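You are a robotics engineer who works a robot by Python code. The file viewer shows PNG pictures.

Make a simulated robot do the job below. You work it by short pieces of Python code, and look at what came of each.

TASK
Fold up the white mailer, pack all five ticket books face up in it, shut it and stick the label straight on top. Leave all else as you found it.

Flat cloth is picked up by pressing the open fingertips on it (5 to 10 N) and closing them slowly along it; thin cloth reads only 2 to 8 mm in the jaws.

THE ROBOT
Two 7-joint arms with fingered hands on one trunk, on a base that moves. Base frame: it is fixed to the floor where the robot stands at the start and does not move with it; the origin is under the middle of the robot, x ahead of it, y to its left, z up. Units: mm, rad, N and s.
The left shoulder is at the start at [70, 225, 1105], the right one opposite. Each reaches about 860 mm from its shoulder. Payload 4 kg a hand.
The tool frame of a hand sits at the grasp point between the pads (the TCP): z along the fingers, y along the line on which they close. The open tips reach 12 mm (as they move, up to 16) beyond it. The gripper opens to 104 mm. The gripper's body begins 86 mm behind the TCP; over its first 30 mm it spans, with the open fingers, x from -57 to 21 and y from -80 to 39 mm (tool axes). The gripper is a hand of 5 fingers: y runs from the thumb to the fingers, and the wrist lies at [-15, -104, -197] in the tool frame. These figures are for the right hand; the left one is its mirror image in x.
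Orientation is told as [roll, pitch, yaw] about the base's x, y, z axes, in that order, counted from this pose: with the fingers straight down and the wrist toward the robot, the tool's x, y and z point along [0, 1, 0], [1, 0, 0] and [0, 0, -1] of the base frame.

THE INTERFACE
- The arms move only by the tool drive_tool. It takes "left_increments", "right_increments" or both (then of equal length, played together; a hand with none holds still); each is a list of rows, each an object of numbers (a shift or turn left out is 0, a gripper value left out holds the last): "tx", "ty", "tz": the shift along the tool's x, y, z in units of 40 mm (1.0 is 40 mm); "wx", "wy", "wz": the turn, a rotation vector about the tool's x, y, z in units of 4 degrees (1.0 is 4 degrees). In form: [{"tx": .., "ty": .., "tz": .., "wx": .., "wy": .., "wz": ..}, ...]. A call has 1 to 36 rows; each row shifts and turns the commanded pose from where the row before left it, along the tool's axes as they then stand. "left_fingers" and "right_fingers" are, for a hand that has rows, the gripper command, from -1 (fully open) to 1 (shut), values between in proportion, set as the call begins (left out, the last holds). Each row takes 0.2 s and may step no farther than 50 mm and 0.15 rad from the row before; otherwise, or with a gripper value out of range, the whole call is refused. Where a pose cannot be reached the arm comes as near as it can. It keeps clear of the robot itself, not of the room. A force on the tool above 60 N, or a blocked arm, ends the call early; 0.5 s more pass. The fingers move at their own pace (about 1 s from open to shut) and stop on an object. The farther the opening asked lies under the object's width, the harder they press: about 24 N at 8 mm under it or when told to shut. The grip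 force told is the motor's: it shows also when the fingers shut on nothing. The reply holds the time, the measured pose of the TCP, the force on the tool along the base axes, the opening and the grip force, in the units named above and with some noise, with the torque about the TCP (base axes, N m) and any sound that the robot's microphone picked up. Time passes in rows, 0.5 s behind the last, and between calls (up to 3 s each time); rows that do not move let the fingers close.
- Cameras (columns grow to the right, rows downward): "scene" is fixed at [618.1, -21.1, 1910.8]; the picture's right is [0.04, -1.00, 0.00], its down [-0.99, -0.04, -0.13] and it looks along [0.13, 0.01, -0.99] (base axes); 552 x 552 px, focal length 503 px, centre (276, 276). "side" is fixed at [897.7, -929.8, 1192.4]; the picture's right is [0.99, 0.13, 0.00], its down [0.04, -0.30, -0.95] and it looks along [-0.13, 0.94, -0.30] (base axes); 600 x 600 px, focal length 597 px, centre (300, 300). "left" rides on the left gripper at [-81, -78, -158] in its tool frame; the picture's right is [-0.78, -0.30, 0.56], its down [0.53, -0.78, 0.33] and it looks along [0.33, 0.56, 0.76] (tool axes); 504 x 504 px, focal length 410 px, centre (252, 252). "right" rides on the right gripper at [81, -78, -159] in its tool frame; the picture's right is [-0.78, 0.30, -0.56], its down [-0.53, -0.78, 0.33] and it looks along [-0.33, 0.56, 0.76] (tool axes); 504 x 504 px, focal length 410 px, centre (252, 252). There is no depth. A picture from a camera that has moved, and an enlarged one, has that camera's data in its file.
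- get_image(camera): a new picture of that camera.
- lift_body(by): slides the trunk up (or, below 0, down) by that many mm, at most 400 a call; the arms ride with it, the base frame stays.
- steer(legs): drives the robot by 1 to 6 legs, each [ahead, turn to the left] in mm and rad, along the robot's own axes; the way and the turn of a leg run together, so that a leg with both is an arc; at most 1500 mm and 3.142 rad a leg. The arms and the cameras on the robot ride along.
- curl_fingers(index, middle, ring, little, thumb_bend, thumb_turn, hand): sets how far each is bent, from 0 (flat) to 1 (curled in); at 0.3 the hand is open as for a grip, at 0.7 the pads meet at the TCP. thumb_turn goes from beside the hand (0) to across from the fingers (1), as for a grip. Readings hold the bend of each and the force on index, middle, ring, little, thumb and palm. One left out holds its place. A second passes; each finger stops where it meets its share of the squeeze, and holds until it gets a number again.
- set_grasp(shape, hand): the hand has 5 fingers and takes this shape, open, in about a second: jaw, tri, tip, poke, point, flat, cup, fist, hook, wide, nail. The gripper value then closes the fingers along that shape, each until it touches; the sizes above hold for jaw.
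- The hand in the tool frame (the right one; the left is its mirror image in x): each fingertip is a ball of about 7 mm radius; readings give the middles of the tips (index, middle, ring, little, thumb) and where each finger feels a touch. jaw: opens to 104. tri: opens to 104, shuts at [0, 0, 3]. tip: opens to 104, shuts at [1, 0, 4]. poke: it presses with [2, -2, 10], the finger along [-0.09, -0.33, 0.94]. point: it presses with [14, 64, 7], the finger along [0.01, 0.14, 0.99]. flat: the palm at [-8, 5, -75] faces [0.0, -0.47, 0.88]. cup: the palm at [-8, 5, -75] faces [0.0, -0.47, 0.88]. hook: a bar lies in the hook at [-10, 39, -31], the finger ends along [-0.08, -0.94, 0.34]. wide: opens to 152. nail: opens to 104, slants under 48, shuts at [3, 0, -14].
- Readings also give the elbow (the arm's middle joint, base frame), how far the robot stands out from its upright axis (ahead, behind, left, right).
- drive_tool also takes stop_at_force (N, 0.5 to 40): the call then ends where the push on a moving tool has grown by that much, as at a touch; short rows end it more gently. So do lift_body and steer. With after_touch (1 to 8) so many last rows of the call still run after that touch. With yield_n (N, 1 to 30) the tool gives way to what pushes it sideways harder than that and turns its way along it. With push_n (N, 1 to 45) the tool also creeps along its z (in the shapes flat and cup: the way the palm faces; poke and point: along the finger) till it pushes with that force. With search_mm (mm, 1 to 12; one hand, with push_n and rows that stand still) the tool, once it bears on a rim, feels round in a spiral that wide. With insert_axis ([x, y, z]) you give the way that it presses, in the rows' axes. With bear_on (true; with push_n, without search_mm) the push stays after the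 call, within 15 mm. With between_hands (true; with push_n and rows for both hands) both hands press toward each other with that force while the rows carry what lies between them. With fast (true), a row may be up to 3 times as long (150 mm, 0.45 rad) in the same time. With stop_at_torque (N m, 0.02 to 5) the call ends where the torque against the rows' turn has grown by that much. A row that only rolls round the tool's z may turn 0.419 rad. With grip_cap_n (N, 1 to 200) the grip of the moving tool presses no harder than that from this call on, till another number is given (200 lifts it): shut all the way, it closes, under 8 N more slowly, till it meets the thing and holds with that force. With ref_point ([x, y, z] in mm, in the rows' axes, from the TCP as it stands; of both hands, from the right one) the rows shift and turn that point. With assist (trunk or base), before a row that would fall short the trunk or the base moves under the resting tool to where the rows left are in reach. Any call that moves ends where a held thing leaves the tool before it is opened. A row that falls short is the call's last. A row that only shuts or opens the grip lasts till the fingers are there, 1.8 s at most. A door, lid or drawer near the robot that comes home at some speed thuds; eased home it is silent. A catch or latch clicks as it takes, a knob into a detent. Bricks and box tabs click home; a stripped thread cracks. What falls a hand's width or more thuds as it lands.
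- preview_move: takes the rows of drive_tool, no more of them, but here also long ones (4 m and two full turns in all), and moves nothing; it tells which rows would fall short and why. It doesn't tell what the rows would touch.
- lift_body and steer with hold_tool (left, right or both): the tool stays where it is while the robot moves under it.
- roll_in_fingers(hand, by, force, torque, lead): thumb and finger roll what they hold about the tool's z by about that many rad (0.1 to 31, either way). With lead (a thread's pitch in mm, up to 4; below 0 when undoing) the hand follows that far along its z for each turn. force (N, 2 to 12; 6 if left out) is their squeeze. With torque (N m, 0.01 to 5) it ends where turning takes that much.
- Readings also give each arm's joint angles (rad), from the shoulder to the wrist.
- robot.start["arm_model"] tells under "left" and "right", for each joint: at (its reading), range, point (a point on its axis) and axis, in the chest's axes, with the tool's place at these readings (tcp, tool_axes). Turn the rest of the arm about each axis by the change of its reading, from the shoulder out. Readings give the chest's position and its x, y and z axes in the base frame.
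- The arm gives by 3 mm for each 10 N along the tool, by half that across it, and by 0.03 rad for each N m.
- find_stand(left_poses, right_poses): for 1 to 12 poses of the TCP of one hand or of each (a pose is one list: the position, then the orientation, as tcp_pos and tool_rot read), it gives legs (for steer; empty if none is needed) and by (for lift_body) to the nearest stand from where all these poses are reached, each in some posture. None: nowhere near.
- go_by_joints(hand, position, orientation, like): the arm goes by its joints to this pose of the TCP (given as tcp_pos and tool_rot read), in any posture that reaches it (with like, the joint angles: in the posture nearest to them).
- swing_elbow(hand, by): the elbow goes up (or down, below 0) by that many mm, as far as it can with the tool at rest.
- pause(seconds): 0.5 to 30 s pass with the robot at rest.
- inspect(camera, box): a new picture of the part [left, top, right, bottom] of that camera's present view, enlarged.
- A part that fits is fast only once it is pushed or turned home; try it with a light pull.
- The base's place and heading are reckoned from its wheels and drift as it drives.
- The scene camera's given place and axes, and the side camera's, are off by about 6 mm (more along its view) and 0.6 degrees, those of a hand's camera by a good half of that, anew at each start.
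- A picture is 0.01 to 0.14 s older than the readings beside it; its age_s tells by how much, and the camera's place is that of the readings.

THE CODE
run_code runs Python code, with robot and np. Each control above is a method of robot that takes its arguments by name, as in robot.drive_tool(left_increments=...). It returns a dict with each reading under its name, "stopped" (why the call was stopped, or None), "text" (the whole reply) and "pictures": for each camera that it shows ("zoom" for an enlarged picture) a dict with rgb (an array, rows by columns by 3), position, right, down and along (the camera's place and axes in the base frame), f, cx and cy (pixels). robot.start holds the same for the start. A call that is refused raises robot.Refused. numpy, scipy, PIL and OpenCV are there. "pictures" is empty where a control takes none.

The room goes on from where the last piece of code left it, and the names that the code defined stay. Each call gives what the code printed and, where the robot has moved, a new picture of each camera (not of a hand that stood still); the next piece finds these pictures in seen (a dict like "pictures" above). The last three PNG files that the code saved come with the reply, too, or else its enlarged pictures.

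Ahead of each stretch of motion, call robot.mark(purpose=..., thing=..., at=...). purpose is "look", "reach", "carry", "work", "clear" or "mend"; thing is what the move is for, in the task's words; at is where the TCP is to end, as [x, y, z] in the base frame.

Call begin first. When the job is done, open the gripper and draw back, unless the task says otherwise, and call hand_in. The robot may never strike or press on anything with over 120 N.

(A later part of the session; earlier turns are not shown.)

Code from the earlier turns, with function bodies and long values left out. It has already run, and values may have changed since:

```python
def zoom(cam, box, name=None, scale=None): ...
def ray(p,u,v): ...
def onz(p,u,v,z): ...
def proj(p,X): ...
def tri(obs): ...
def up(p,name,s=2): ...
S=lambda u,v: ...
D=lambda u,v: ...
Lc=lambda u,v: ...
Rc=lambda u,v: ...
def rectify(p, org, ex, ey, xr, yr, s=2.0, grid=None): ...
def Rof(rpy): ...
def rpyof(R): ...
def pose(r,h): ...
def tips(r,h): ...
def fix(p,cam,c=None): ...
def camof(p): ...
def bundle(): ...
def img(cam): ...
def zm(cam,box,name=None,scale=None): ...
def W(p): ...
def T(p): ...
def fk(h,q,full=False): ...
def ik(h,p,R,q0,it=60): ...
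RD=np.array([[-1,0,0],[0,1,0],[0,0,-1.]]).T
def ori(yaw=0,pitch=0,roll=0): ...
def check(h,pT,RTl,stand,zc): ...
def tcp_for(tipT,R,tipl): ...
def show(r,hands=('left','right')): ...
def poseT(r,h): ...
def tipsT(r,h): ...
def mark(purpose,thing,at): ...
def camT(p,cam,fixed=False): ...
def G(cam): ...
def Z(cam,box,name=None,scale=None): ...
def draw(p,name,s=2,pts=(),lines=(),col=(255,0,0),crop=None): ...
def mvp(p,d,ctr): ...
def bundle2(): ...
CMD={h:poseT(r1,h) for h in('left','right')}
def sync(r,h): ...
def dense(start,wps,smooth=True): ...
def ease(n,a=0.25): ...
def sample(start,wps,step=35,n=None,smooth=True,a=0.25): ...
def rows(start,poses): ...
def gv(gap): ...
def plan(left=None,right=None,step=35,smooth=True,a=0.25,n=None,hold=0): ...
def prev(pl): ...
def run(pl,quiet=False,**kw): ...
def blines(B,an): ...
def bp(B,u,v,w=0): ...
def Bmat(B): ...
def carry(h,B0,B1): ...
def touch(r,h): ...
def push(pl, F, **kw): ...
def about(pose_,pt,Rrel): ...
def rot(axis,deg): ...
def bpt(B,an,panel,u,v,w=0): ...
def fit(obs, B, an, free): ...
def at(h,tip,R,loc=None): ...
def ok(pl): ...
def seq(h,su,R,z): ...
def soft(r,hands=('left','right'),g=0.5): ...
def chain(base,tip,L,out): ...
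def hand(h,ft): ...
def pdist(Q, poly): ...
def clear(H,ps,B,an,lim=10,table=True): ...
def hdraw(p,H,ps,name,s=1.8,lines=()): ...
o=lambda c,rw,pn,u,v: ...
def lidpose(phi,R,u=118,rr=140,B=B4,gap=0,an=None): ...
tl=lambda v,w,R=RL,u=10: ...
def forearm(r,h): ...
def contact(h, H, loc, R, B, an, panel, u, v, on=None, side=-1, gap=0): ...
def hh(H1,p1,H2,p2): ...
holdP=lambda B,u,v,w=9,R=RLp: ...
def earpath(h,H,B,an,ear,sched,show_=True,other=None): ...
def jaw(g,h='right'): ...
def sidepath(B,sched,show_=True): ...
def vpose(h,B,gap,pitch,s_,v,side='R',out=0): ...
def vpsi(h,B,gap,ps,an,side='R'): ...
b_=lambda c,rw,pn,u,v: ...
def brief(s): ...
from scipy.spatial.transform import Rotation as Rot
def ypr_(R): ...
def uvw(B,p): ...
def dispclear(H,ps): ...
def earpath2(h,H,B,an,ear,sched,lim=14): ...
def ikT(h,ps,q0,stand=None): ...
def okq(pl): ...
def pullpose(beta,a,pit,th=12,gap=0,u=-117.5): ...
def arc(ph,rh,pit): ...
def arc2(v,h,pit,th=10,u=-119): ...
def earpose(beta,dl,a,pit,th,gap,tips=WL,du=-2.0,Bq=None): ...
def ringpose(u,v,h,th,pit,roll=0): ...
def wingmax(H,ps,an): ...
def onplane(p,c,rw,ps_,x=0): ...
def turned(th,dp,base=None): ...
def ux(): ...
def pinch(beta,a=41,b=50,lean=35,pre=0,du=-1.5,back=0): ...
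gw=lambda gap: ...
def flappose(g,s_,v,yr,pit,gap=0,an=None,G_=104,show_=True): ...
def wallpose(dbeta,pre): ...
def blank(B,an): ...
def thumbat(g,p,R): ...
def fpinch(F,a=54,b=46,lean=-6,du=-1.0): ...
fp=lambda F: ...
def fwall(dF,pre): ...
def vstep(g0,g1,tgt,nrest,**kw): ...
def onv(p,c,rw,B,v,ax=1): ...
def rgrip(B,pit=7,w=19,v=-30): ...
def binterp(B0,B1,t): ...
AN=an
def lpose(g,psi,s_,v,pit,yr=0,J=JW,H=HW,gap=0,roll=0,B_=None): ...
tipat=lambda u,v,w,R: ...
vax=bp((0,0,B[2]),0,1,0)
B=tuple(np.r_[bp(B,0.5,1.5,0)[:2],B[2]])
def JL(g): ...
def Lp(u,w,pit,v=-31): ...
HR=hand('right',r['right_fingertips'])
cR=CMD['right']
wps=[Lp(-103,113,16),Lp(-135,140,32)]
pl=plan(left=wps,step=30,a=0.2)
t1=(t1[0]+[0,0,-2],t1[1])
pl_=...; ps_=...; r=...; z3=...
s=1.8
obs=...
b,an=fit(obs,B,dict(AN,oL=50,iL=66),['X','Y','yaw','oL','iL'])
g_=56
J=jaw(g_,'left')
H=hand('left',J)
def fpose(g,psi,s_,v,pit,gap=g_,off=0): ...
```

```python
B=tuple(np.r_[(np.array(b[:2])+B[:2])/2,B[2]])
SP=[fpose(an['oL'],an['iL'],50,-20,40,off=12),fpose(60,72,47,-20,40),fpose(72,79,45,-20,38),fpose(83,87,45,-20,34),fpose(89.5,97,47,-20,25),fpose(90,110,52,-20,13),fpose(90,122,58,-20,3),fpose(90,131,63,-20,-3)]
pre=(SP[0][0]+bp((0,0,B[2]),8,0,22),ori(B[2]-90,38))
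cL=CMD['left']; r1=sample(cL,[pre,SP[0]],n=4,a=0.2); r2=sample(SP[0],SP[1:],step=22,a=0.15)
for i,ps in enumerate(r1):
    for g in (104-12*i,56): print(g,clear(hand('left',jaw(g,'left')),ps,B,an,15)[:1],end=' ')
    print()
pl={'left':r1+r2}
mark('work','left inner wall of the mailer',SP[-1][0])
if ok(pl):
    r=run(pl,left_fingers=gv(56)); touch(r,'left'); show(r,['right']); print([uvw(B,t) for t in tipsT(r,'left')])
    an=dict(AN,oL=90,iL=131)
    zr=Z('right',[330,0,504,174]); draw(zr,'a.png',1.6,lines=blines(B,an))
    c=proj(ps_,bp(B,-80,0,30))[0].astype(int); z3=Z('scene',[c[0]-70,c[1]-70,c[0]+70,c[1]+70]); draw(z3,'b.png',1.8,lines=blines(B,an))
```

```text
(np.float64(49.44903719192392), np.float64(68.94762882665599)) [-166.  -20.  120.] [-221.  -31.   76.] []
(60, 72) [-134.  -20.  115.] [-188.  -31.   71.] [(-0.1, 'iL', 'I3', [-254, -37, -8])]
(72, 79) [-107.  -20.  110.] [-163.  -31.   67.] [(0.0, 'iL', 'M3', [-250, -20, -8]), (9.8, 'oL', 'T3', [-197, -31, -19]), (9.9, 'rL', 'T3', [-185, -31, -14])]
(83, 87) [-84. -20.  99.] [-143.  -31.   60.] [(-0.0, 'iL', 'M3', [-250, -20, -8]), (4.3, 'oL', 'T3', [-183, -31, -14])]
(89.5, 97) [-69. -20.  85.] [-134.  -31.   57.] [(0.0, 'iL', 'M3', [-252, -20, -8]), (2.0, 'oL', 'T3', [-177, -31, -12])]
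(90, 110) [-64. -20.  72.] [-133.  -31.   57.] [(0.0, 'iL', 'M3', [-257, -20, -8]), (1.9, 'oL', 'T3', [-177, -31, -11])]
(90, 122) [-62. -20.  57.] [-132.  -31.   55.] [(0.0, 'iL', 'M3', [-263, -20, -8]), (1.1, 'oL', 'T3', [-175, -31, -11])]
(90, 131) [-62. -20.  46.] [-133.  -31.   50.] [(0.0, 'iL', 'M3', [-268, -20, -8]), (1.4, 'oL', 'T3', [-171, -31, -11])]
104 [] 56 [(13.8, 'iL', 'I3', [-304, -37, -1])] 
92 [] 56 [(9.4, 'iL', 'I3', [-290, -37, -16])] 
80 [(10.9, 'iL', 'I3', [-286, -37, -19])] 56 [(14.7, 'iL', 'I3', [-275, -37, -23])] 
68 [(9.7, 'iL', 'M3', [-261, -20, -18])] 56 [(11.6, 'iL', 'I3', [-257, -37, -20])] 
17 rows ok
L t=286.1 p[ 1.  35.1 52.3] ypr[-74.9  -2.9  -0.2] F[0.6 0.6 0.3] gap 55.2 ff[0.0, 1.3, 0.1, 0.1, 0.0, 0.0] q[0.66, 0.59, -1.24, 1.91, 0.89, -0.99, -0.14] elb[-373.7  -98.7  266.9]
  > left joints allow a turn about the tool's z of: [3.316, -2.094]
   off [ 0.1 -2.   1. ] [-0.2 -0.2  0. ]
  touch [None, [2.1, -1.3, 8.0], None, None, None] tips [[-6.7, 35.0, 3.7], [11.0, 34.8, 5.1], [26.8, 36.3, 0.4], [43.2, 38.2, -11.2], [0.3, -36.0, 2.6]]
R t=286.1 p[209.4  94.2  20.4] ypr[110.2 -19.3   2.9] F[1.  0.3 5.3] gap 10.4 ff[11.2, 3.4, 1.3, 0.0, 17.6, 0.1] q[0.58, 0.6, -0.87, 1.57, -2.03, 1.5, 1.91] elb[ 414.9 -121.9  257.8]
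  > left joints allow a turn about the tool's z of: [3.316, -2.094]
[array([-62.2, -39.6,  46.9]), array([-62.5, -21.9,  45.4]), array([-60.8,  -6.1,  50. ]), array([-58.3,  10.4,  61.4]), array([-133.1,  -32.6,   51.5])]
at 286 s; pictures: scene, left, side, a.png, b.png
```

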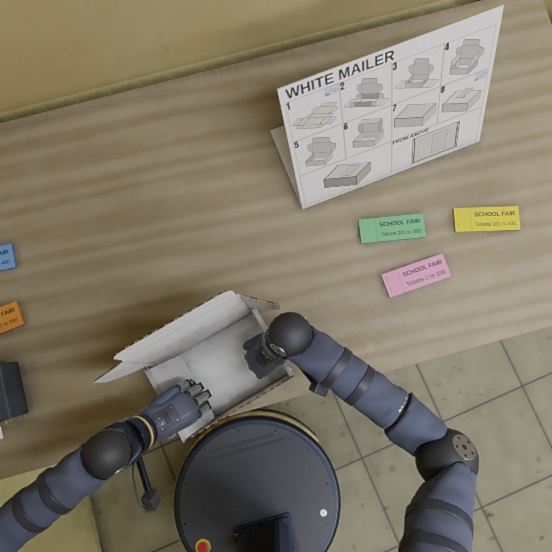

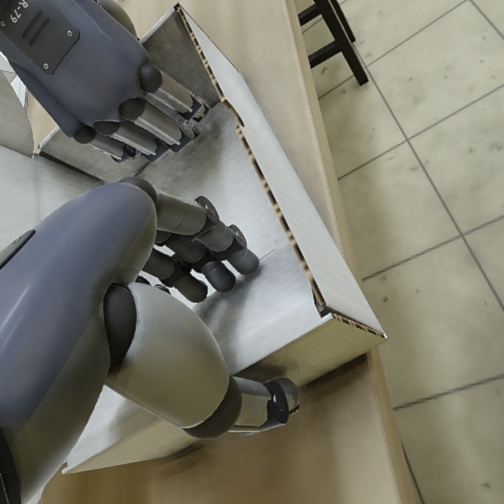

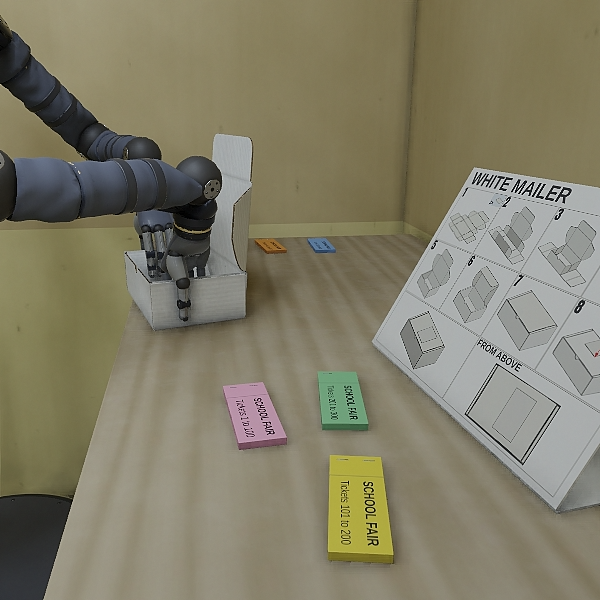

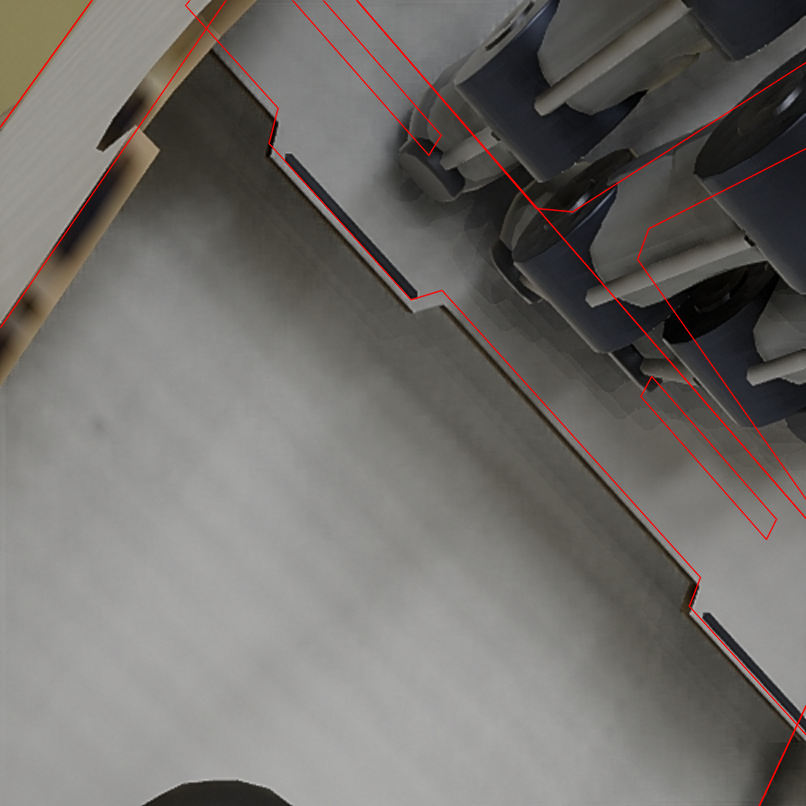

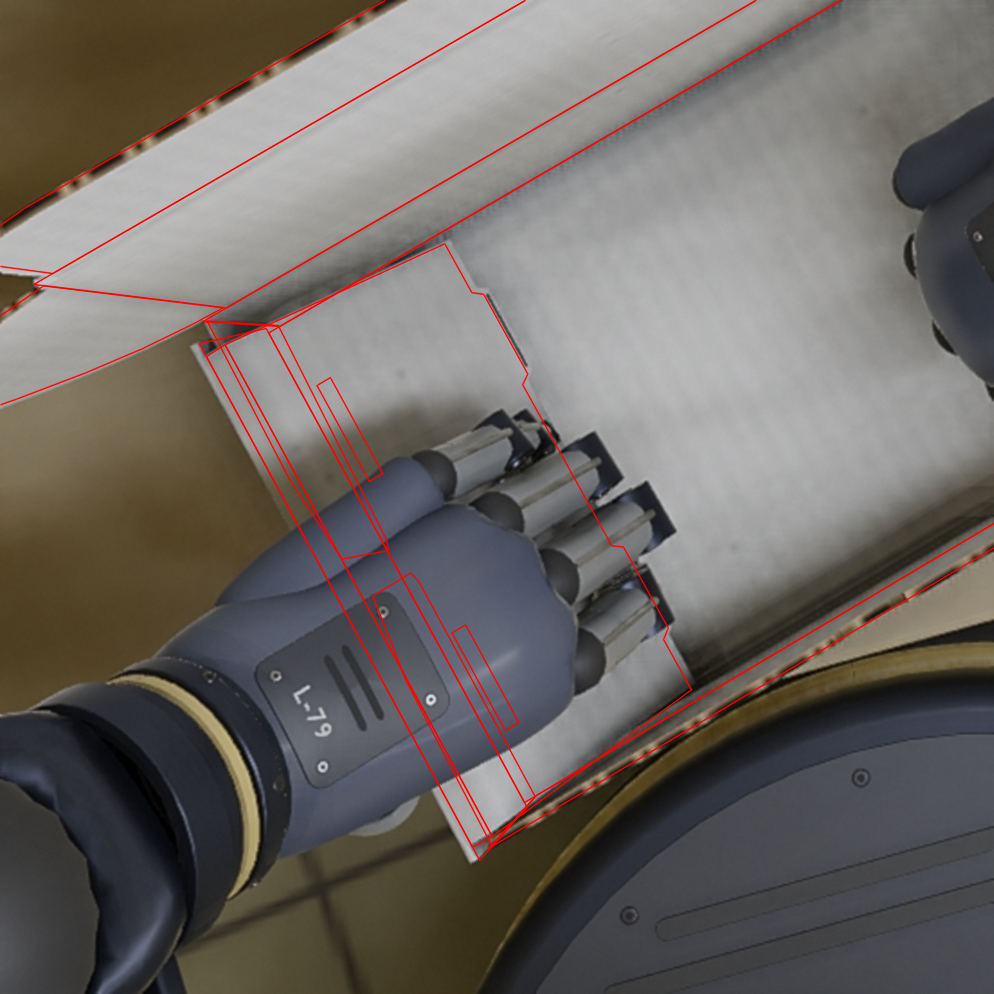

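```python
def thumbL(g,u,v,w,pit): return at('left',bp(B,u,v,w),ori(B[2]-90,pit),jaw(g,'left')[4])
pl={'left':[thumbL(39,-131.5,-31,47,-4),thumbL(33,-131.2,-31,41,-6)]}
r=run(pl,left_fingers=gv(33)); touch(r,'left'); tp=[uvw(B,t) for t in tipsT(r,'left')]; print(tp)
if tp[1][0]<-80:
    pl=plan(left=[thumbL(33,-131.2,-30,29.5,-17)],n=3,a=0)
    r=run(pl); touch(r,'left'); tp=[uvw(B,t) for t in tipsT(r,'left')]; print(tp)
zr=Z('right',[330,0,504,174]); draw(zr,'a.png',1.6,lines=blines(B,dict(AN,oL=90,iL=162)))
```

```text
L t=287.0 p[-8.8 33.1 43.6] ypr[-75.   -5.7  -0.3] F[3.1 0.6 0.9] gap 43.9 ff[1.1, 0.7, 0.7, 0.1, 0.0, 0.0] q[0.66, 0.59, -1.26, 1.89, 0.88, -1.02, -0.14] elb[-373.9 -101.   264. ]
  > left joints allow a turn about the tool's z of: [3.142, -2.094]
   off [-0.2 -1.4  2.2] [-0.3 -0.3  0. ]
  touch [[-0.3, -4.8, 4.2], [-0.2, -4.2, 4.6], [0.3, -4.1, 3.2], None, None] tips [[-6.1, 29.7, 4.0], [10.9, 30.0, 4.4], [27.0, 27.1, 0.5], [42.1, 28.8, -11.9], [-0.6, -25.6, 1.1]]
[array([-77.9, -38.4,  36.7]), array([-77.6, -21.4,  36.2]), array([-80.1,  -5.3,  40.2]), array([-77.2,   9.9,  52.3]), array([-132.6,  -32.9,   45.1])]
at 287 s; pictures: scene, left, side, a.png
```

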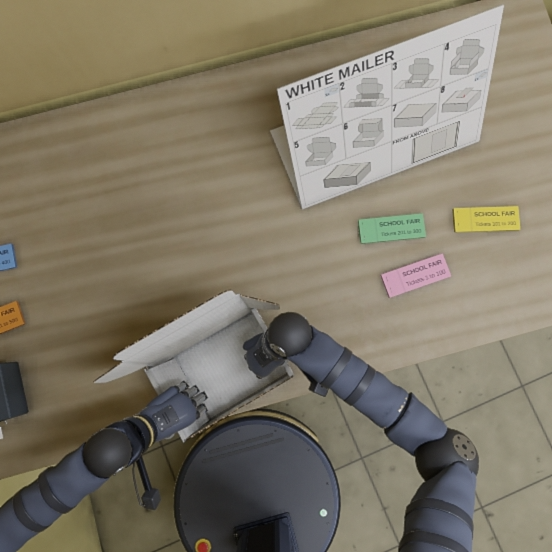

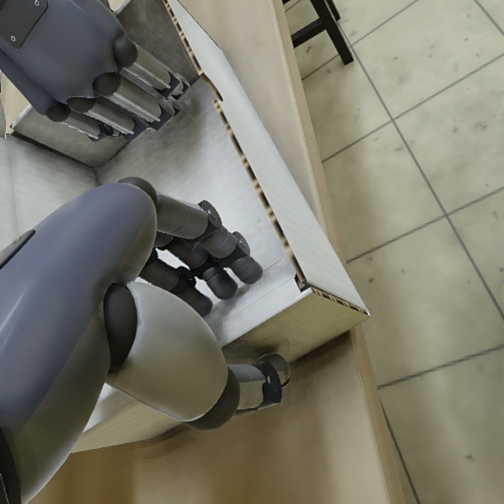

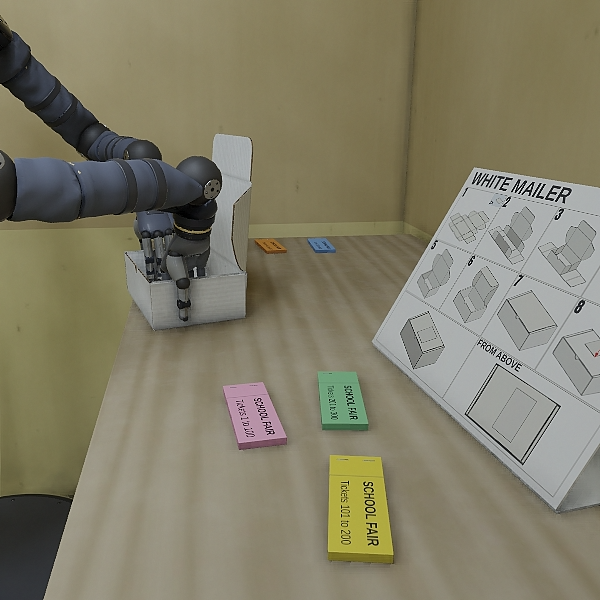

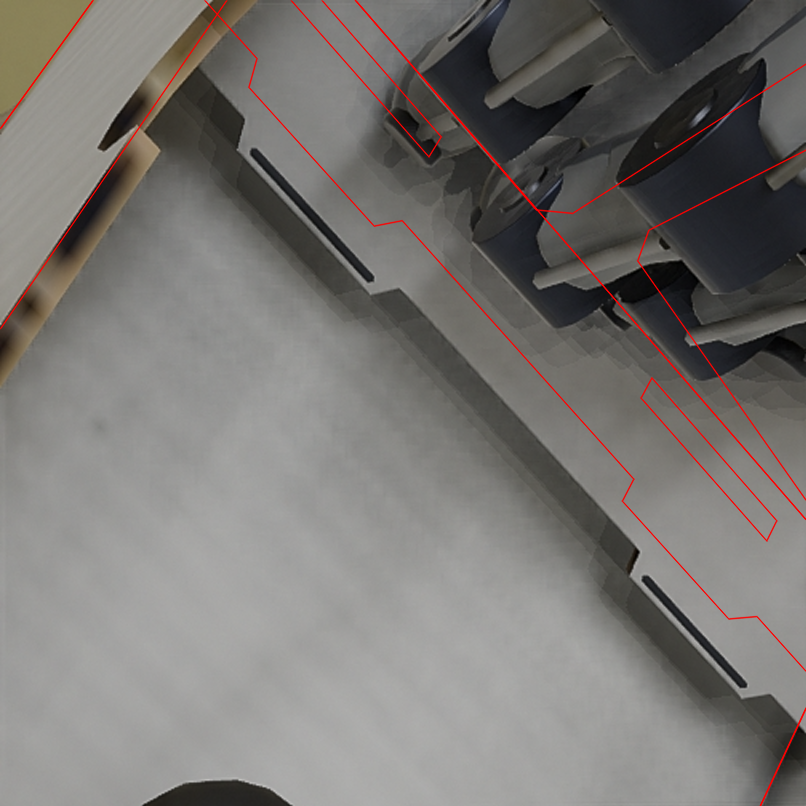

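```python
pl=plan(left=[thumbL(33,-129.6,-30,33,-17)],n=3,a=0,hold=1)
r=run(pl); touch(r,'left'); tp=[uvw(B,t) for t in tipsT(r,'left')]; print(tp)
zr=Z('right',[330,0,504,174]); draw(zr,'a.png',1.6,lines=blines(B,dict(AN,oL=90,iL=162)))
```

```text
L t=289.6 p[-8.5 32.9 30.4] ypr[-74.9 -16.7   0. ] F[-0.7 -1.3  1.7] gap 34.1 ff[1.4, 0.5, 0.1, 0.0, 2.9, 0.0] q[0.73, 0.47, -1.31, 1.8, 0.84, -1.22, -0.08] elb[-339.1  -78.9  264. ]
  > left joints allow a turn about the tool's z of: [2.967, -1.92]
   off [-0.9 -2.8  1.7] [ 0.1 -0.3  0. ]
  touch [[0.7, -5.0, 3.3], [0.0, -5.0, 3.2], None, None, [0.1, -4.9, -43.5]] tips [[-6.1, 22.8, 4.0], [10.7, 24.1, 3.2], [27.0, 24.6, 0.5], [41.5, 21.2, -12.8], [-0.7, -23.6, 1.6]]
[array([-86.1, -38.6,  20. ]), array([-84.7, -21.8,  20.4]), array([-83.4,  -5.5,  22.8]), array([-82.8,   9. ,  36.6]), array([-129.9,  -33.2,   35.7])]
at 290 s; pictures: scene, left, side, a.png
```

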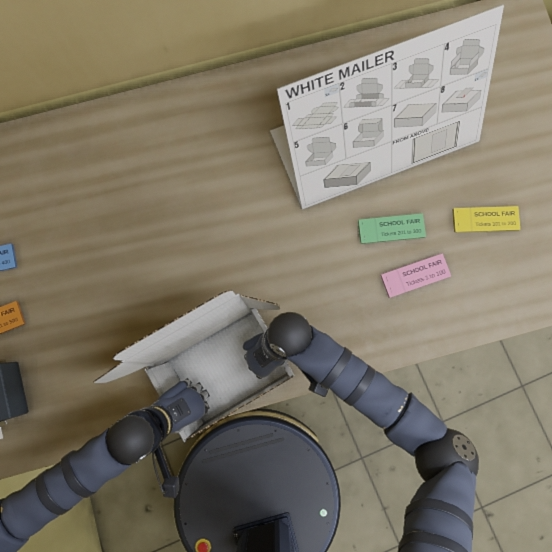

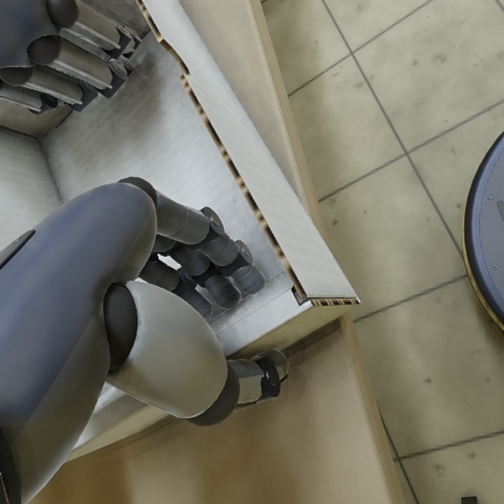

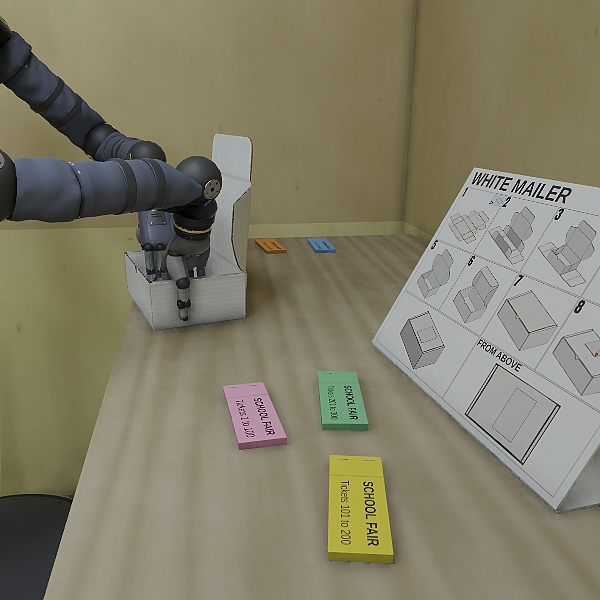

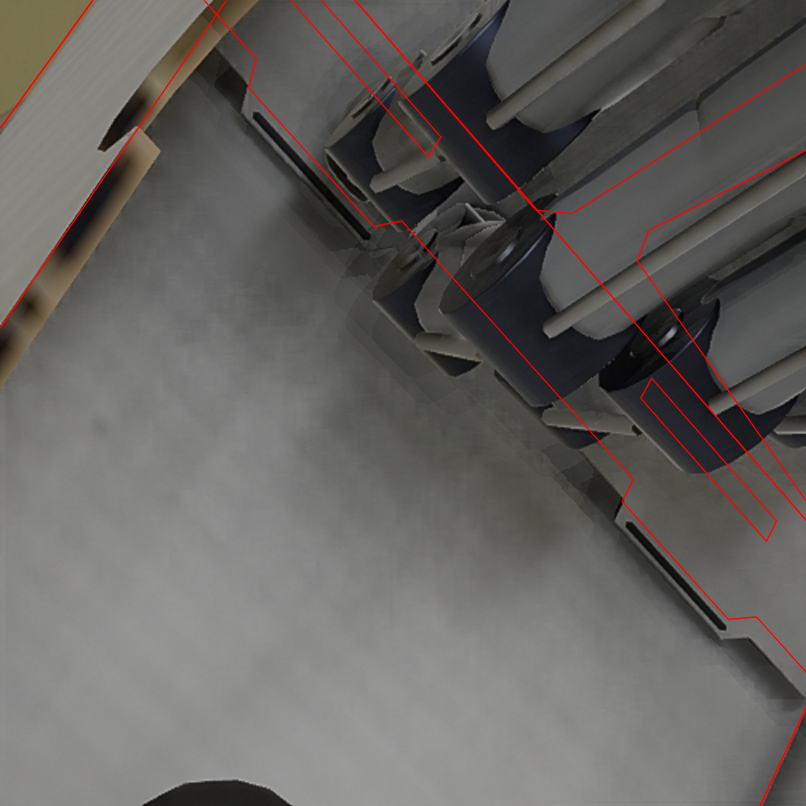

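```python
cL=CMD['left']; print(uvw(B,cL[0]))
t1=(bp(B,-117.5,-30,24.5),ori(B[2]-90,-17))
pl=plan(left=[t1],n=3,a=0,hold=4)
r=run(pl,left_fingers=1,grip_cap_n=200); touch(r,'left'); show(r,['right']); tp=[uvw(B,t) for t in tipsT(r,'left')]; print(tp,r['left_gripper_force'],r['left_moment'])
zr=Z('right',[330,0,504,174]); draw(zr,'a.png',1.6)
```

```text
[-105.2  -30.    28.7]
L t=291.7 p[-20.1  31.8  28.3] ypr[-74.9 -16.6   0.1] F[-2.8 -0.2  6.8] gap 13.8 ff[9.6, 5.2, 0.4, 0.0, 17.5, 0.1] q[0.73, 0.51, -1.33, 1.83, 0.85, -1.19, -0.08] elb[-349.6  -76.9  268.8]
  > left joints allow a turn about the tool's z of: [2.967, -2.094]
   off [-0.6 -0.8  3.8] [ 0.2 -0.4  0. ]
  touch [[1.0, -4.9, 0.5], [1.1, -3.7, 1.7], None, None, [0.2, 4.0, -2.0]] tips [[-6.0, 11.8, 3.0], [10.7, 11.7, 3.1], [27.2, 13.1, -0.2], [42.1, 11.7, -11.8], [-0.9, -7.5, 0.6]]
R t=291.7 p[210.   94.2  20.4] ypr[110.2 -19.3   2.9] F[2.3 1.2 6.2] gap 10.5 ff[11.2, 3.1, 1.2, 0.1, 18.7, 0.0] q[0.58, 0.6, -0.87, 1.57, -2.02, 1.5, 1.91] elb[ 416.  -122.8  257.3]
  > left joints allow a turn about the tool's z of: [2.967, -2.094]
[array([-107.8,  -36.6,   22. ]), array([-107.9,  -19.9,   22. ]), array([-105.7,   -3.4,   24.8]), array([-103.7,   11.5,   36.3]), array([-125.6,  -31.5,   29.9])] 24.2 [-0.08, -0.02, 0.01]
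at 292 s; pictures: scene, left, side, a.png
```

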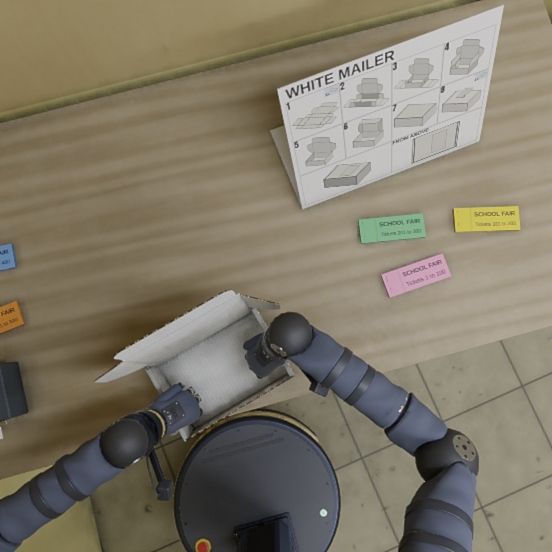

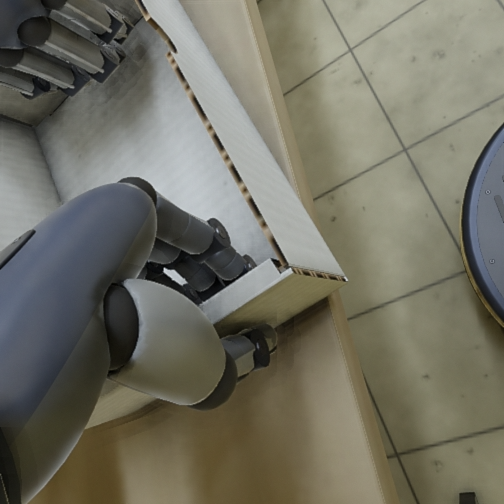

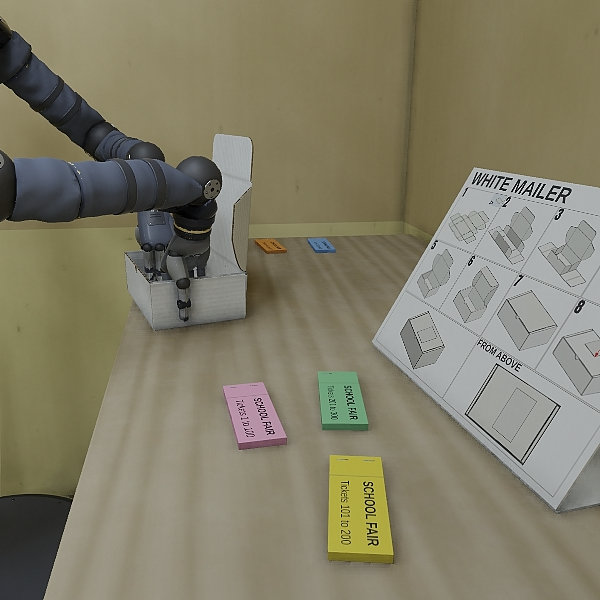

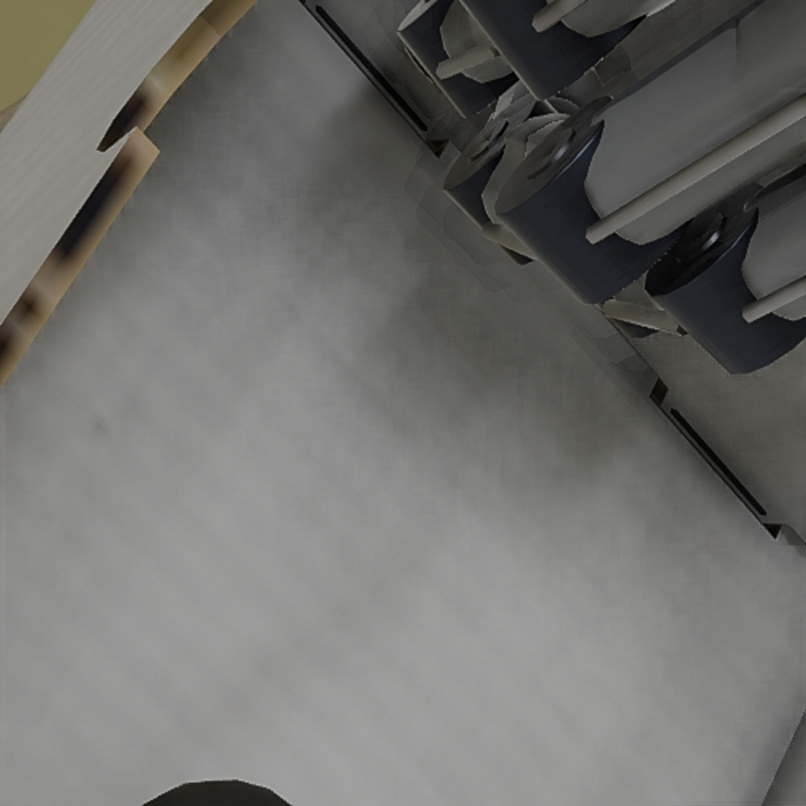

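```python
cL=CMD['left']
p2=thumbL(9,-129.3,-30.5,17.5,15); print(uvw(B,p2[0]),uvw(B,cL[0]))
pl={'left':[(cL[0]+[0,0,1.5],cL[1])]}; pl['left']+=sample(pl['left'][0],[p2],n=5,a=0); pl['left']+=[p2]
mark('work','tabs of the left inner wall',p2[0])
if ok(pl):
    r=run(pl,left_fingers=1,grip_cap_n=5); touch(r,'left'); show(r,['right']); print([uvw(B,t) for t in tipsT(r,'left')],r['left_moment'])
zr=Z('right',[350,0,504,154]); draw(zr,'a.png',1.8)
```

```text
[-118.   -30.5   23.6] [-117.5  -30.    24.5]
7 rows ok
L t=293.6 p[-18.8  30.1  26.4] ypr[-75.3  14.8  -0.2] F[0.8 0.6 2.5] gap 12.6 ff[0.4, 0.3, 0.0, 4.9, 4.0, 0.0] q[0.54, 0.77, -1.27, 1.85, 1.19, -0.49, -0.53] elb[-424.5 -149.1  274. ]
  > left joints allow a turn about the tool's z of: [4.189, -1.92]
   off [ 1.  -1.8  2.8] [-0.3  0.2 -0.4]
  touch [[-0.4, -6.8, -1.5], [-0.6, -5.3, -1.7], None, [6.7, 5.6, -39.7], [-0.5, 4.4, 1.5]] tips [[-6.1, 11.1, 3.4], [11.5, 10.3, 2.9], [27.4, 11.5, 0.1], [41.8, 12.3, -11.2], [0.0, -11.1, 2.2]]
R t=293.6 p[208.7  94.2  20.8] ypr[110.2 -19.3   2.9] F[-0.3  0.7  5.1] gap 10.5 ff[11.5, 3.5, 1.6, 0.0, 17.7, 0.0] q[0.58, 0.6, -0.87, 1.57, -2.02, 1.5, 1.91] elb[ 419.5 -123.   257.3]
  > left joints allow a turn about the tool's z of: [4.189, -1.92]
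[array([-105.9,  -38.7,   26. ]), array([-106.7,  -21.1,   26.2]), array([-106.1,   -5.2,   29.1]), array([-108.1,    9.3,   40.2]), array([-127.6,  -32.5,   21.4])] [0.22, 0.06, -0.25]
at 294 s; pictures: scene, left, side, a.png
```

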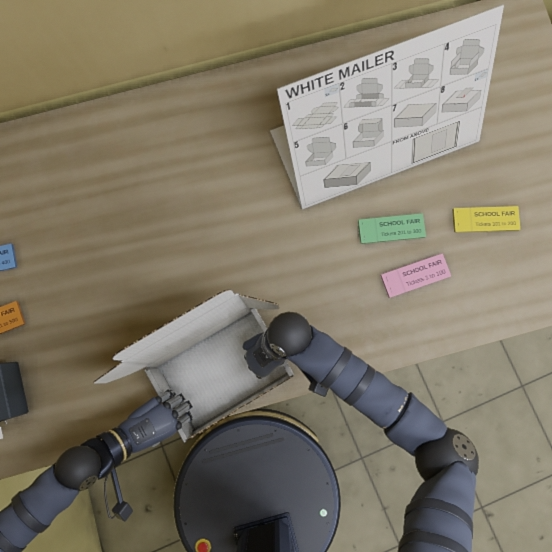

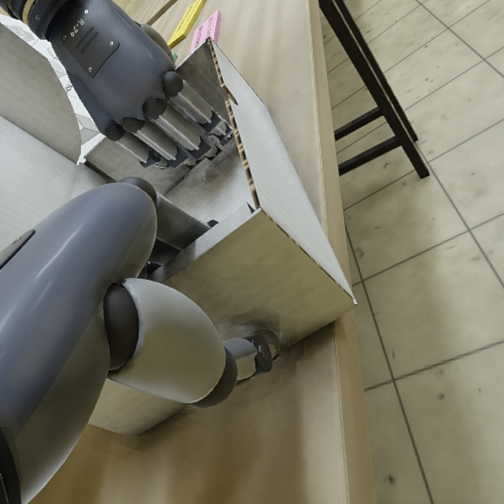

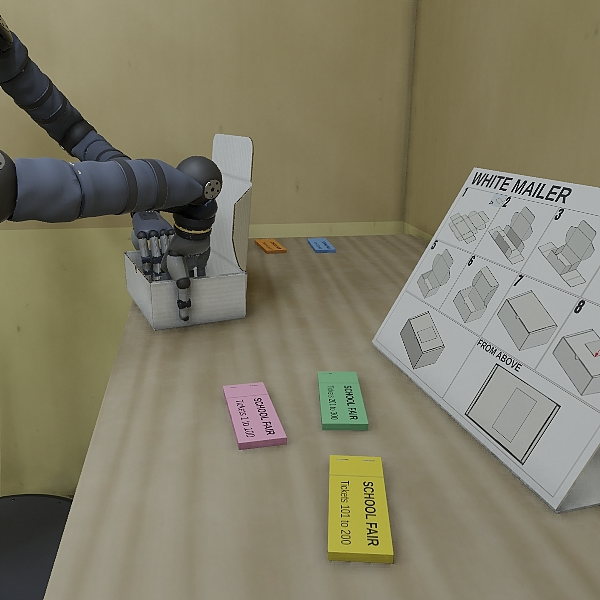

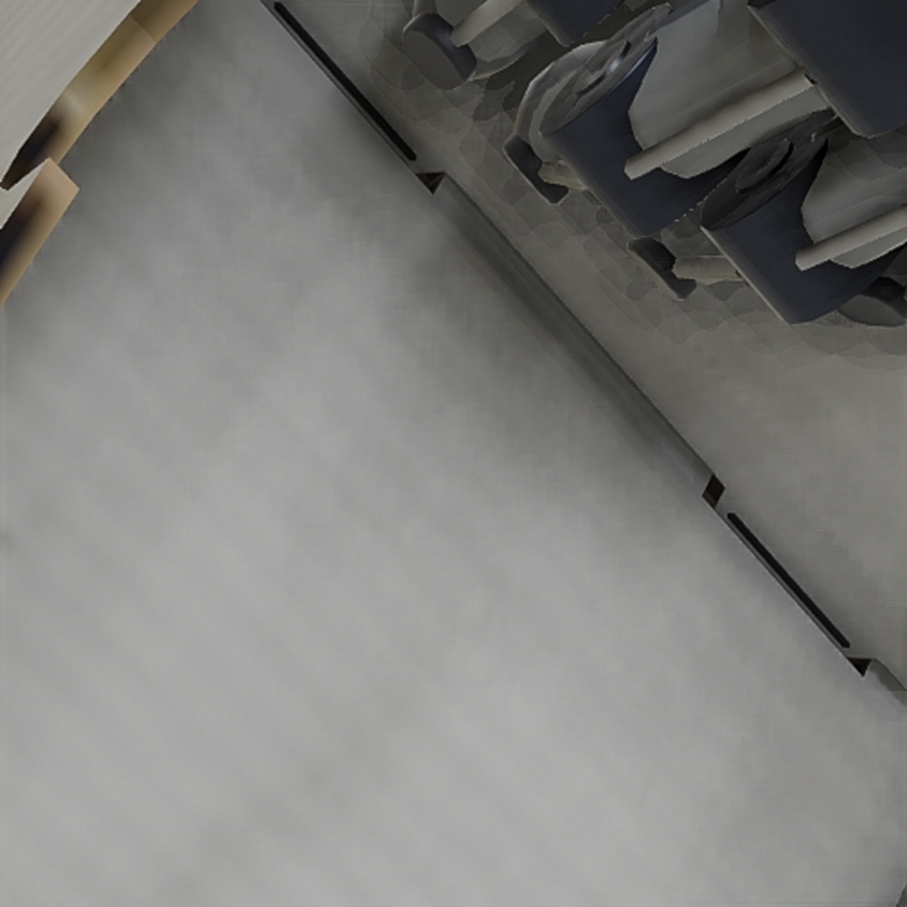

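```python
cL=CMD['left']; t1=(cL[0]+[0,0,-6],cL[1])
pl=plan(left=[t1],n=4,a=0,hold=2)
r=run(pl,left_fingers=1,grip_cap_n=20,stop_at_force=18); touch(r,'left'); show(r,['right']); print([uvw(B,t) for t in tipsT(r,'left')],r['left_moment'])
zr=Z('right',[350,0,504,154]); draw(zr,'a.png',1.8)
```

```text
L t=294.9 p[-20.5  29.8  23.9] ypr[-75.4  14.8   0. ] F[-3.  -3.4 12.8] gap 11.4 ff[6.9, 4.8, 1.3, 4.9, 21.0, 0.0] q[0.54, 0.77, -1.27, 1.84, 1.19, -0.48, -0.55] elb[-424.5 -149.1  274. ]
  > left joints allow a turn about the tool's z of: [4.189, -1.745]
   off [-0.6 -2.1  6.3] [-0.   0.2 -0.5]
  touch [[-1.5, -4.1, 0.2], [-0.5, -5.6, -0.6], [-1.0, -6.6, -1.0], [6.7, 4.9, -39.1], [-0.4, 4.1, 2.4]] tips [[-4.9, 9.7, 2.3], [11.7, 10.9, 1.9], [27.0, 12.2, -0.5], [42.3, 14.2, -12.2], [0.3, -8.8, 0.7]]
R t=294.9 p[208.8  93.9  20.9] ypr[110.3 -19.3   2.8] F[0.8 1.9 4.3] gap 10.4 ff[11.1, 3.6, 1.6, 0.1, 18.5, 0.0] q[0.58, 0.6, -0.87, 1.56, -2.02, 1.5, 1.91] elb[ 419.5 -123.   257.3]
  > left joints allow a turn about the tool's z of: [4.189, -1.745]
[array([-109.2,  -37.4,   24.2]), array([-108. ,  -20.8,   24.9]), array([-107.3,   -5.5,   27.5]), array([-108.2,    9.8,   39.3]), array([-127.5,  -32. ,   21. ])] [0.29, 0.03, -0.27]
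at 295 s; pictures: scene, side, a.png
```

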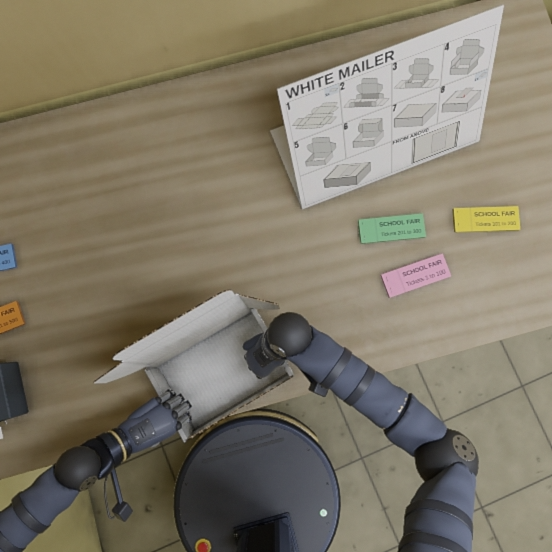

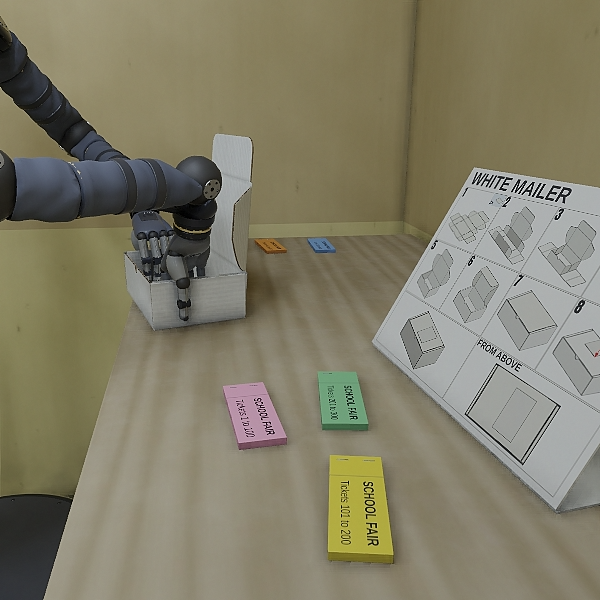

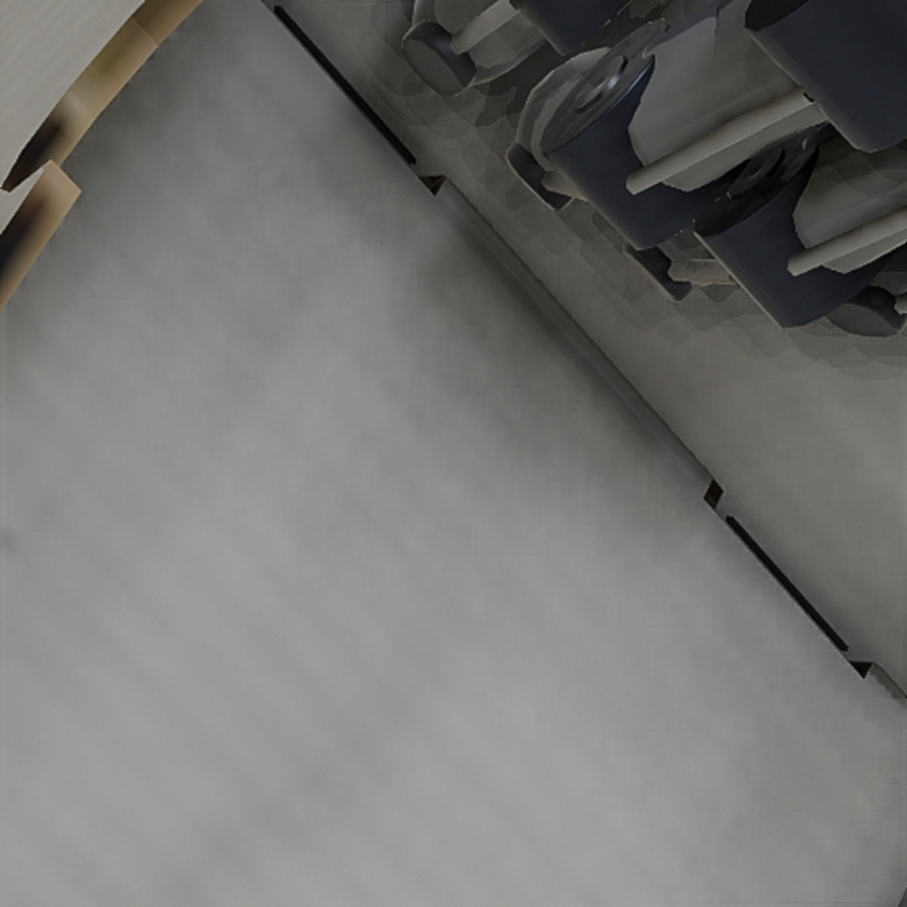

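```python
pl_=G('left'); c=proj(pl_,bp(B,112,41,3))[0]; print(c); c=c.astype(int)
zl=Z('left',[c[0]-35,c[1]-35,c[0]+35,c[1]+35],'b.png',1.8)
pr=G('right'); c=proj(pr,bp(B,-112,41,3))[0]; print(c); c=c.astype(int)
zr=Z('right',[min(c[0]-35,434),c[1]-35,min(c[0]+35,504),c[1]+35],'a.png',1.8)
```

```text
[173.5 187. ]
[482.8  98.7]
at 295 s; pictures: b.png, a.png
```

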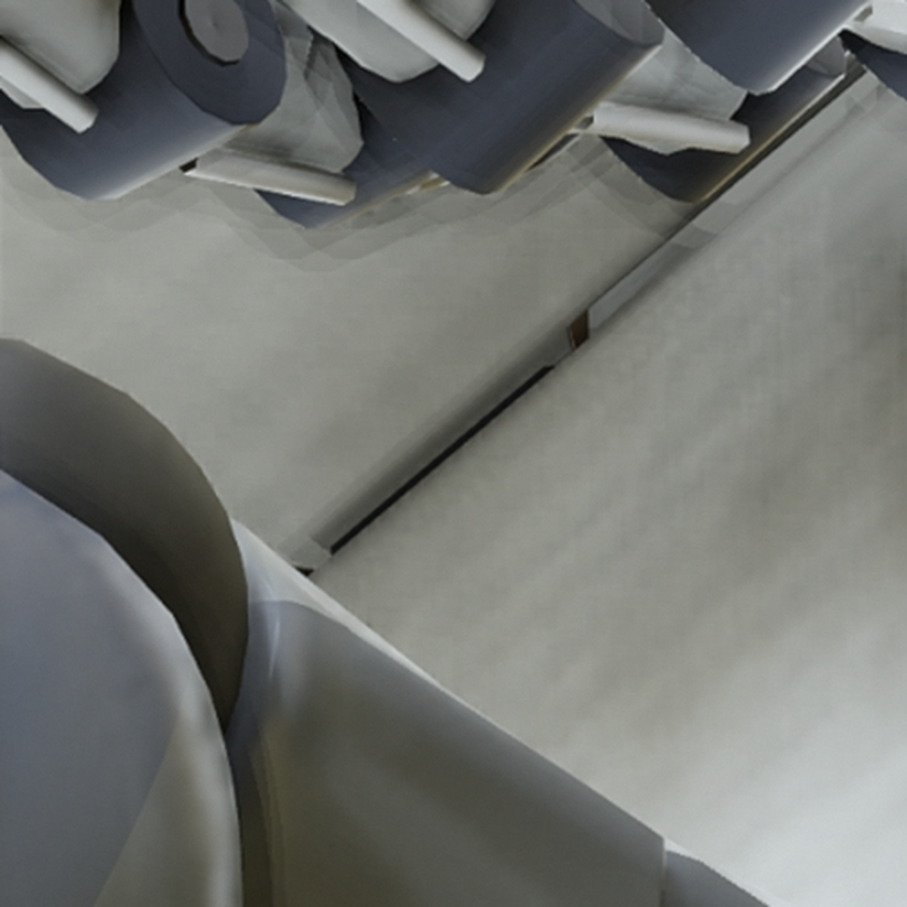

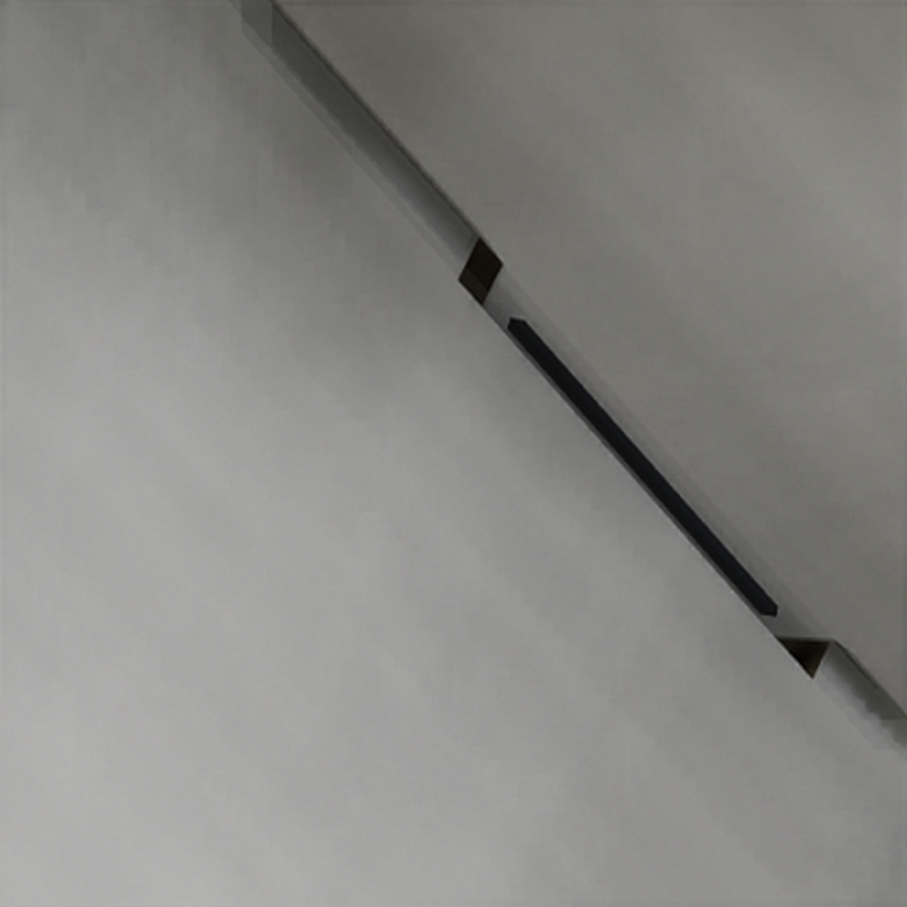

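```python
cL=CMD['left']; t1=about(cL,bp(B,-118,-30,18),rot(vax,13)); t1=(t1[0]+[0,0,-2.5]+0.5*ux(),t1[1]); print(Rot.from_matrix(t1[1]@RD.T).as_euler('ZXY',degrees=True))
pl=plan(left=[t1],n=4,a=0,hold=1)
r=run(pl,grip_cap_n=200); touch(r,'left'); show(r,['right']); print([uvw(B,t) for t in tipsT(r,'left')],r['left_moment'])
zr=Z('right',[350,0,504,154]); draw(zr,'a.png',1.8)
```

```text
[-74.9   2.    0. ]
L t=296.2 p[-19.7  30.7  23.6] ypr[-74.9   2.8  -0.1] F[-1.3 -0.9 14. ] gap 10.2 ff[10.2, 7.4, 1.0, 0.2, 21.0, 0.1] q[0.59, 0.68, -1.25, 1.87, 0.94, -0.78, -0.27] elb[-399.1 -126.5  263.8]
  > left joints allow a turn about the tool's z of: [3.316, -2.269]
  > heard: click, click
   off [-0.2 -1.3  8.5] [ 0.1 -0.7  0. ]
  touch [[0.0, -3.8, -1.3], [-0.2, -4.9, -0.5], [0.0, -6.2, -0.9], None, [0.6, 5.3, 0.1]] tips [[-6.6, 8.8, 3.4], [11.1, 10.1, 2.7], [27.0, 11.1, -0.3], [41.6, 12.1, -12.7], [0.0, -9.1, 1.9]]
R t=296.2 p[209.   93.8  21. ] ypr[110.2 -19.2   2.8] F[1.1 2.1 4.8] gap 9.9 ff[11.5, 3.8, 1.3, 0.0, 19.0, 0.0] q[0.58, 0.6, -0.87, 1.56, -2.02, 1.5, 1.9] elb[ 419.5 -123.   257.3]
  > left joints allow a turn about the tool's z of: [3.316, -2.269]
  > heard: click, click
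[array([-109.2,  -38.3,   20.6]), array([-107.9,  -20.6,   21.4]), array([-107.1,   -4.7,   24.4]), array([-106.7,    9.9,   36.8]), array([-127.1,  -31.7,   21.3])] [0.0, -0.02, -0.08]
at 296 s; pictures: scene, left, side, a.png
```

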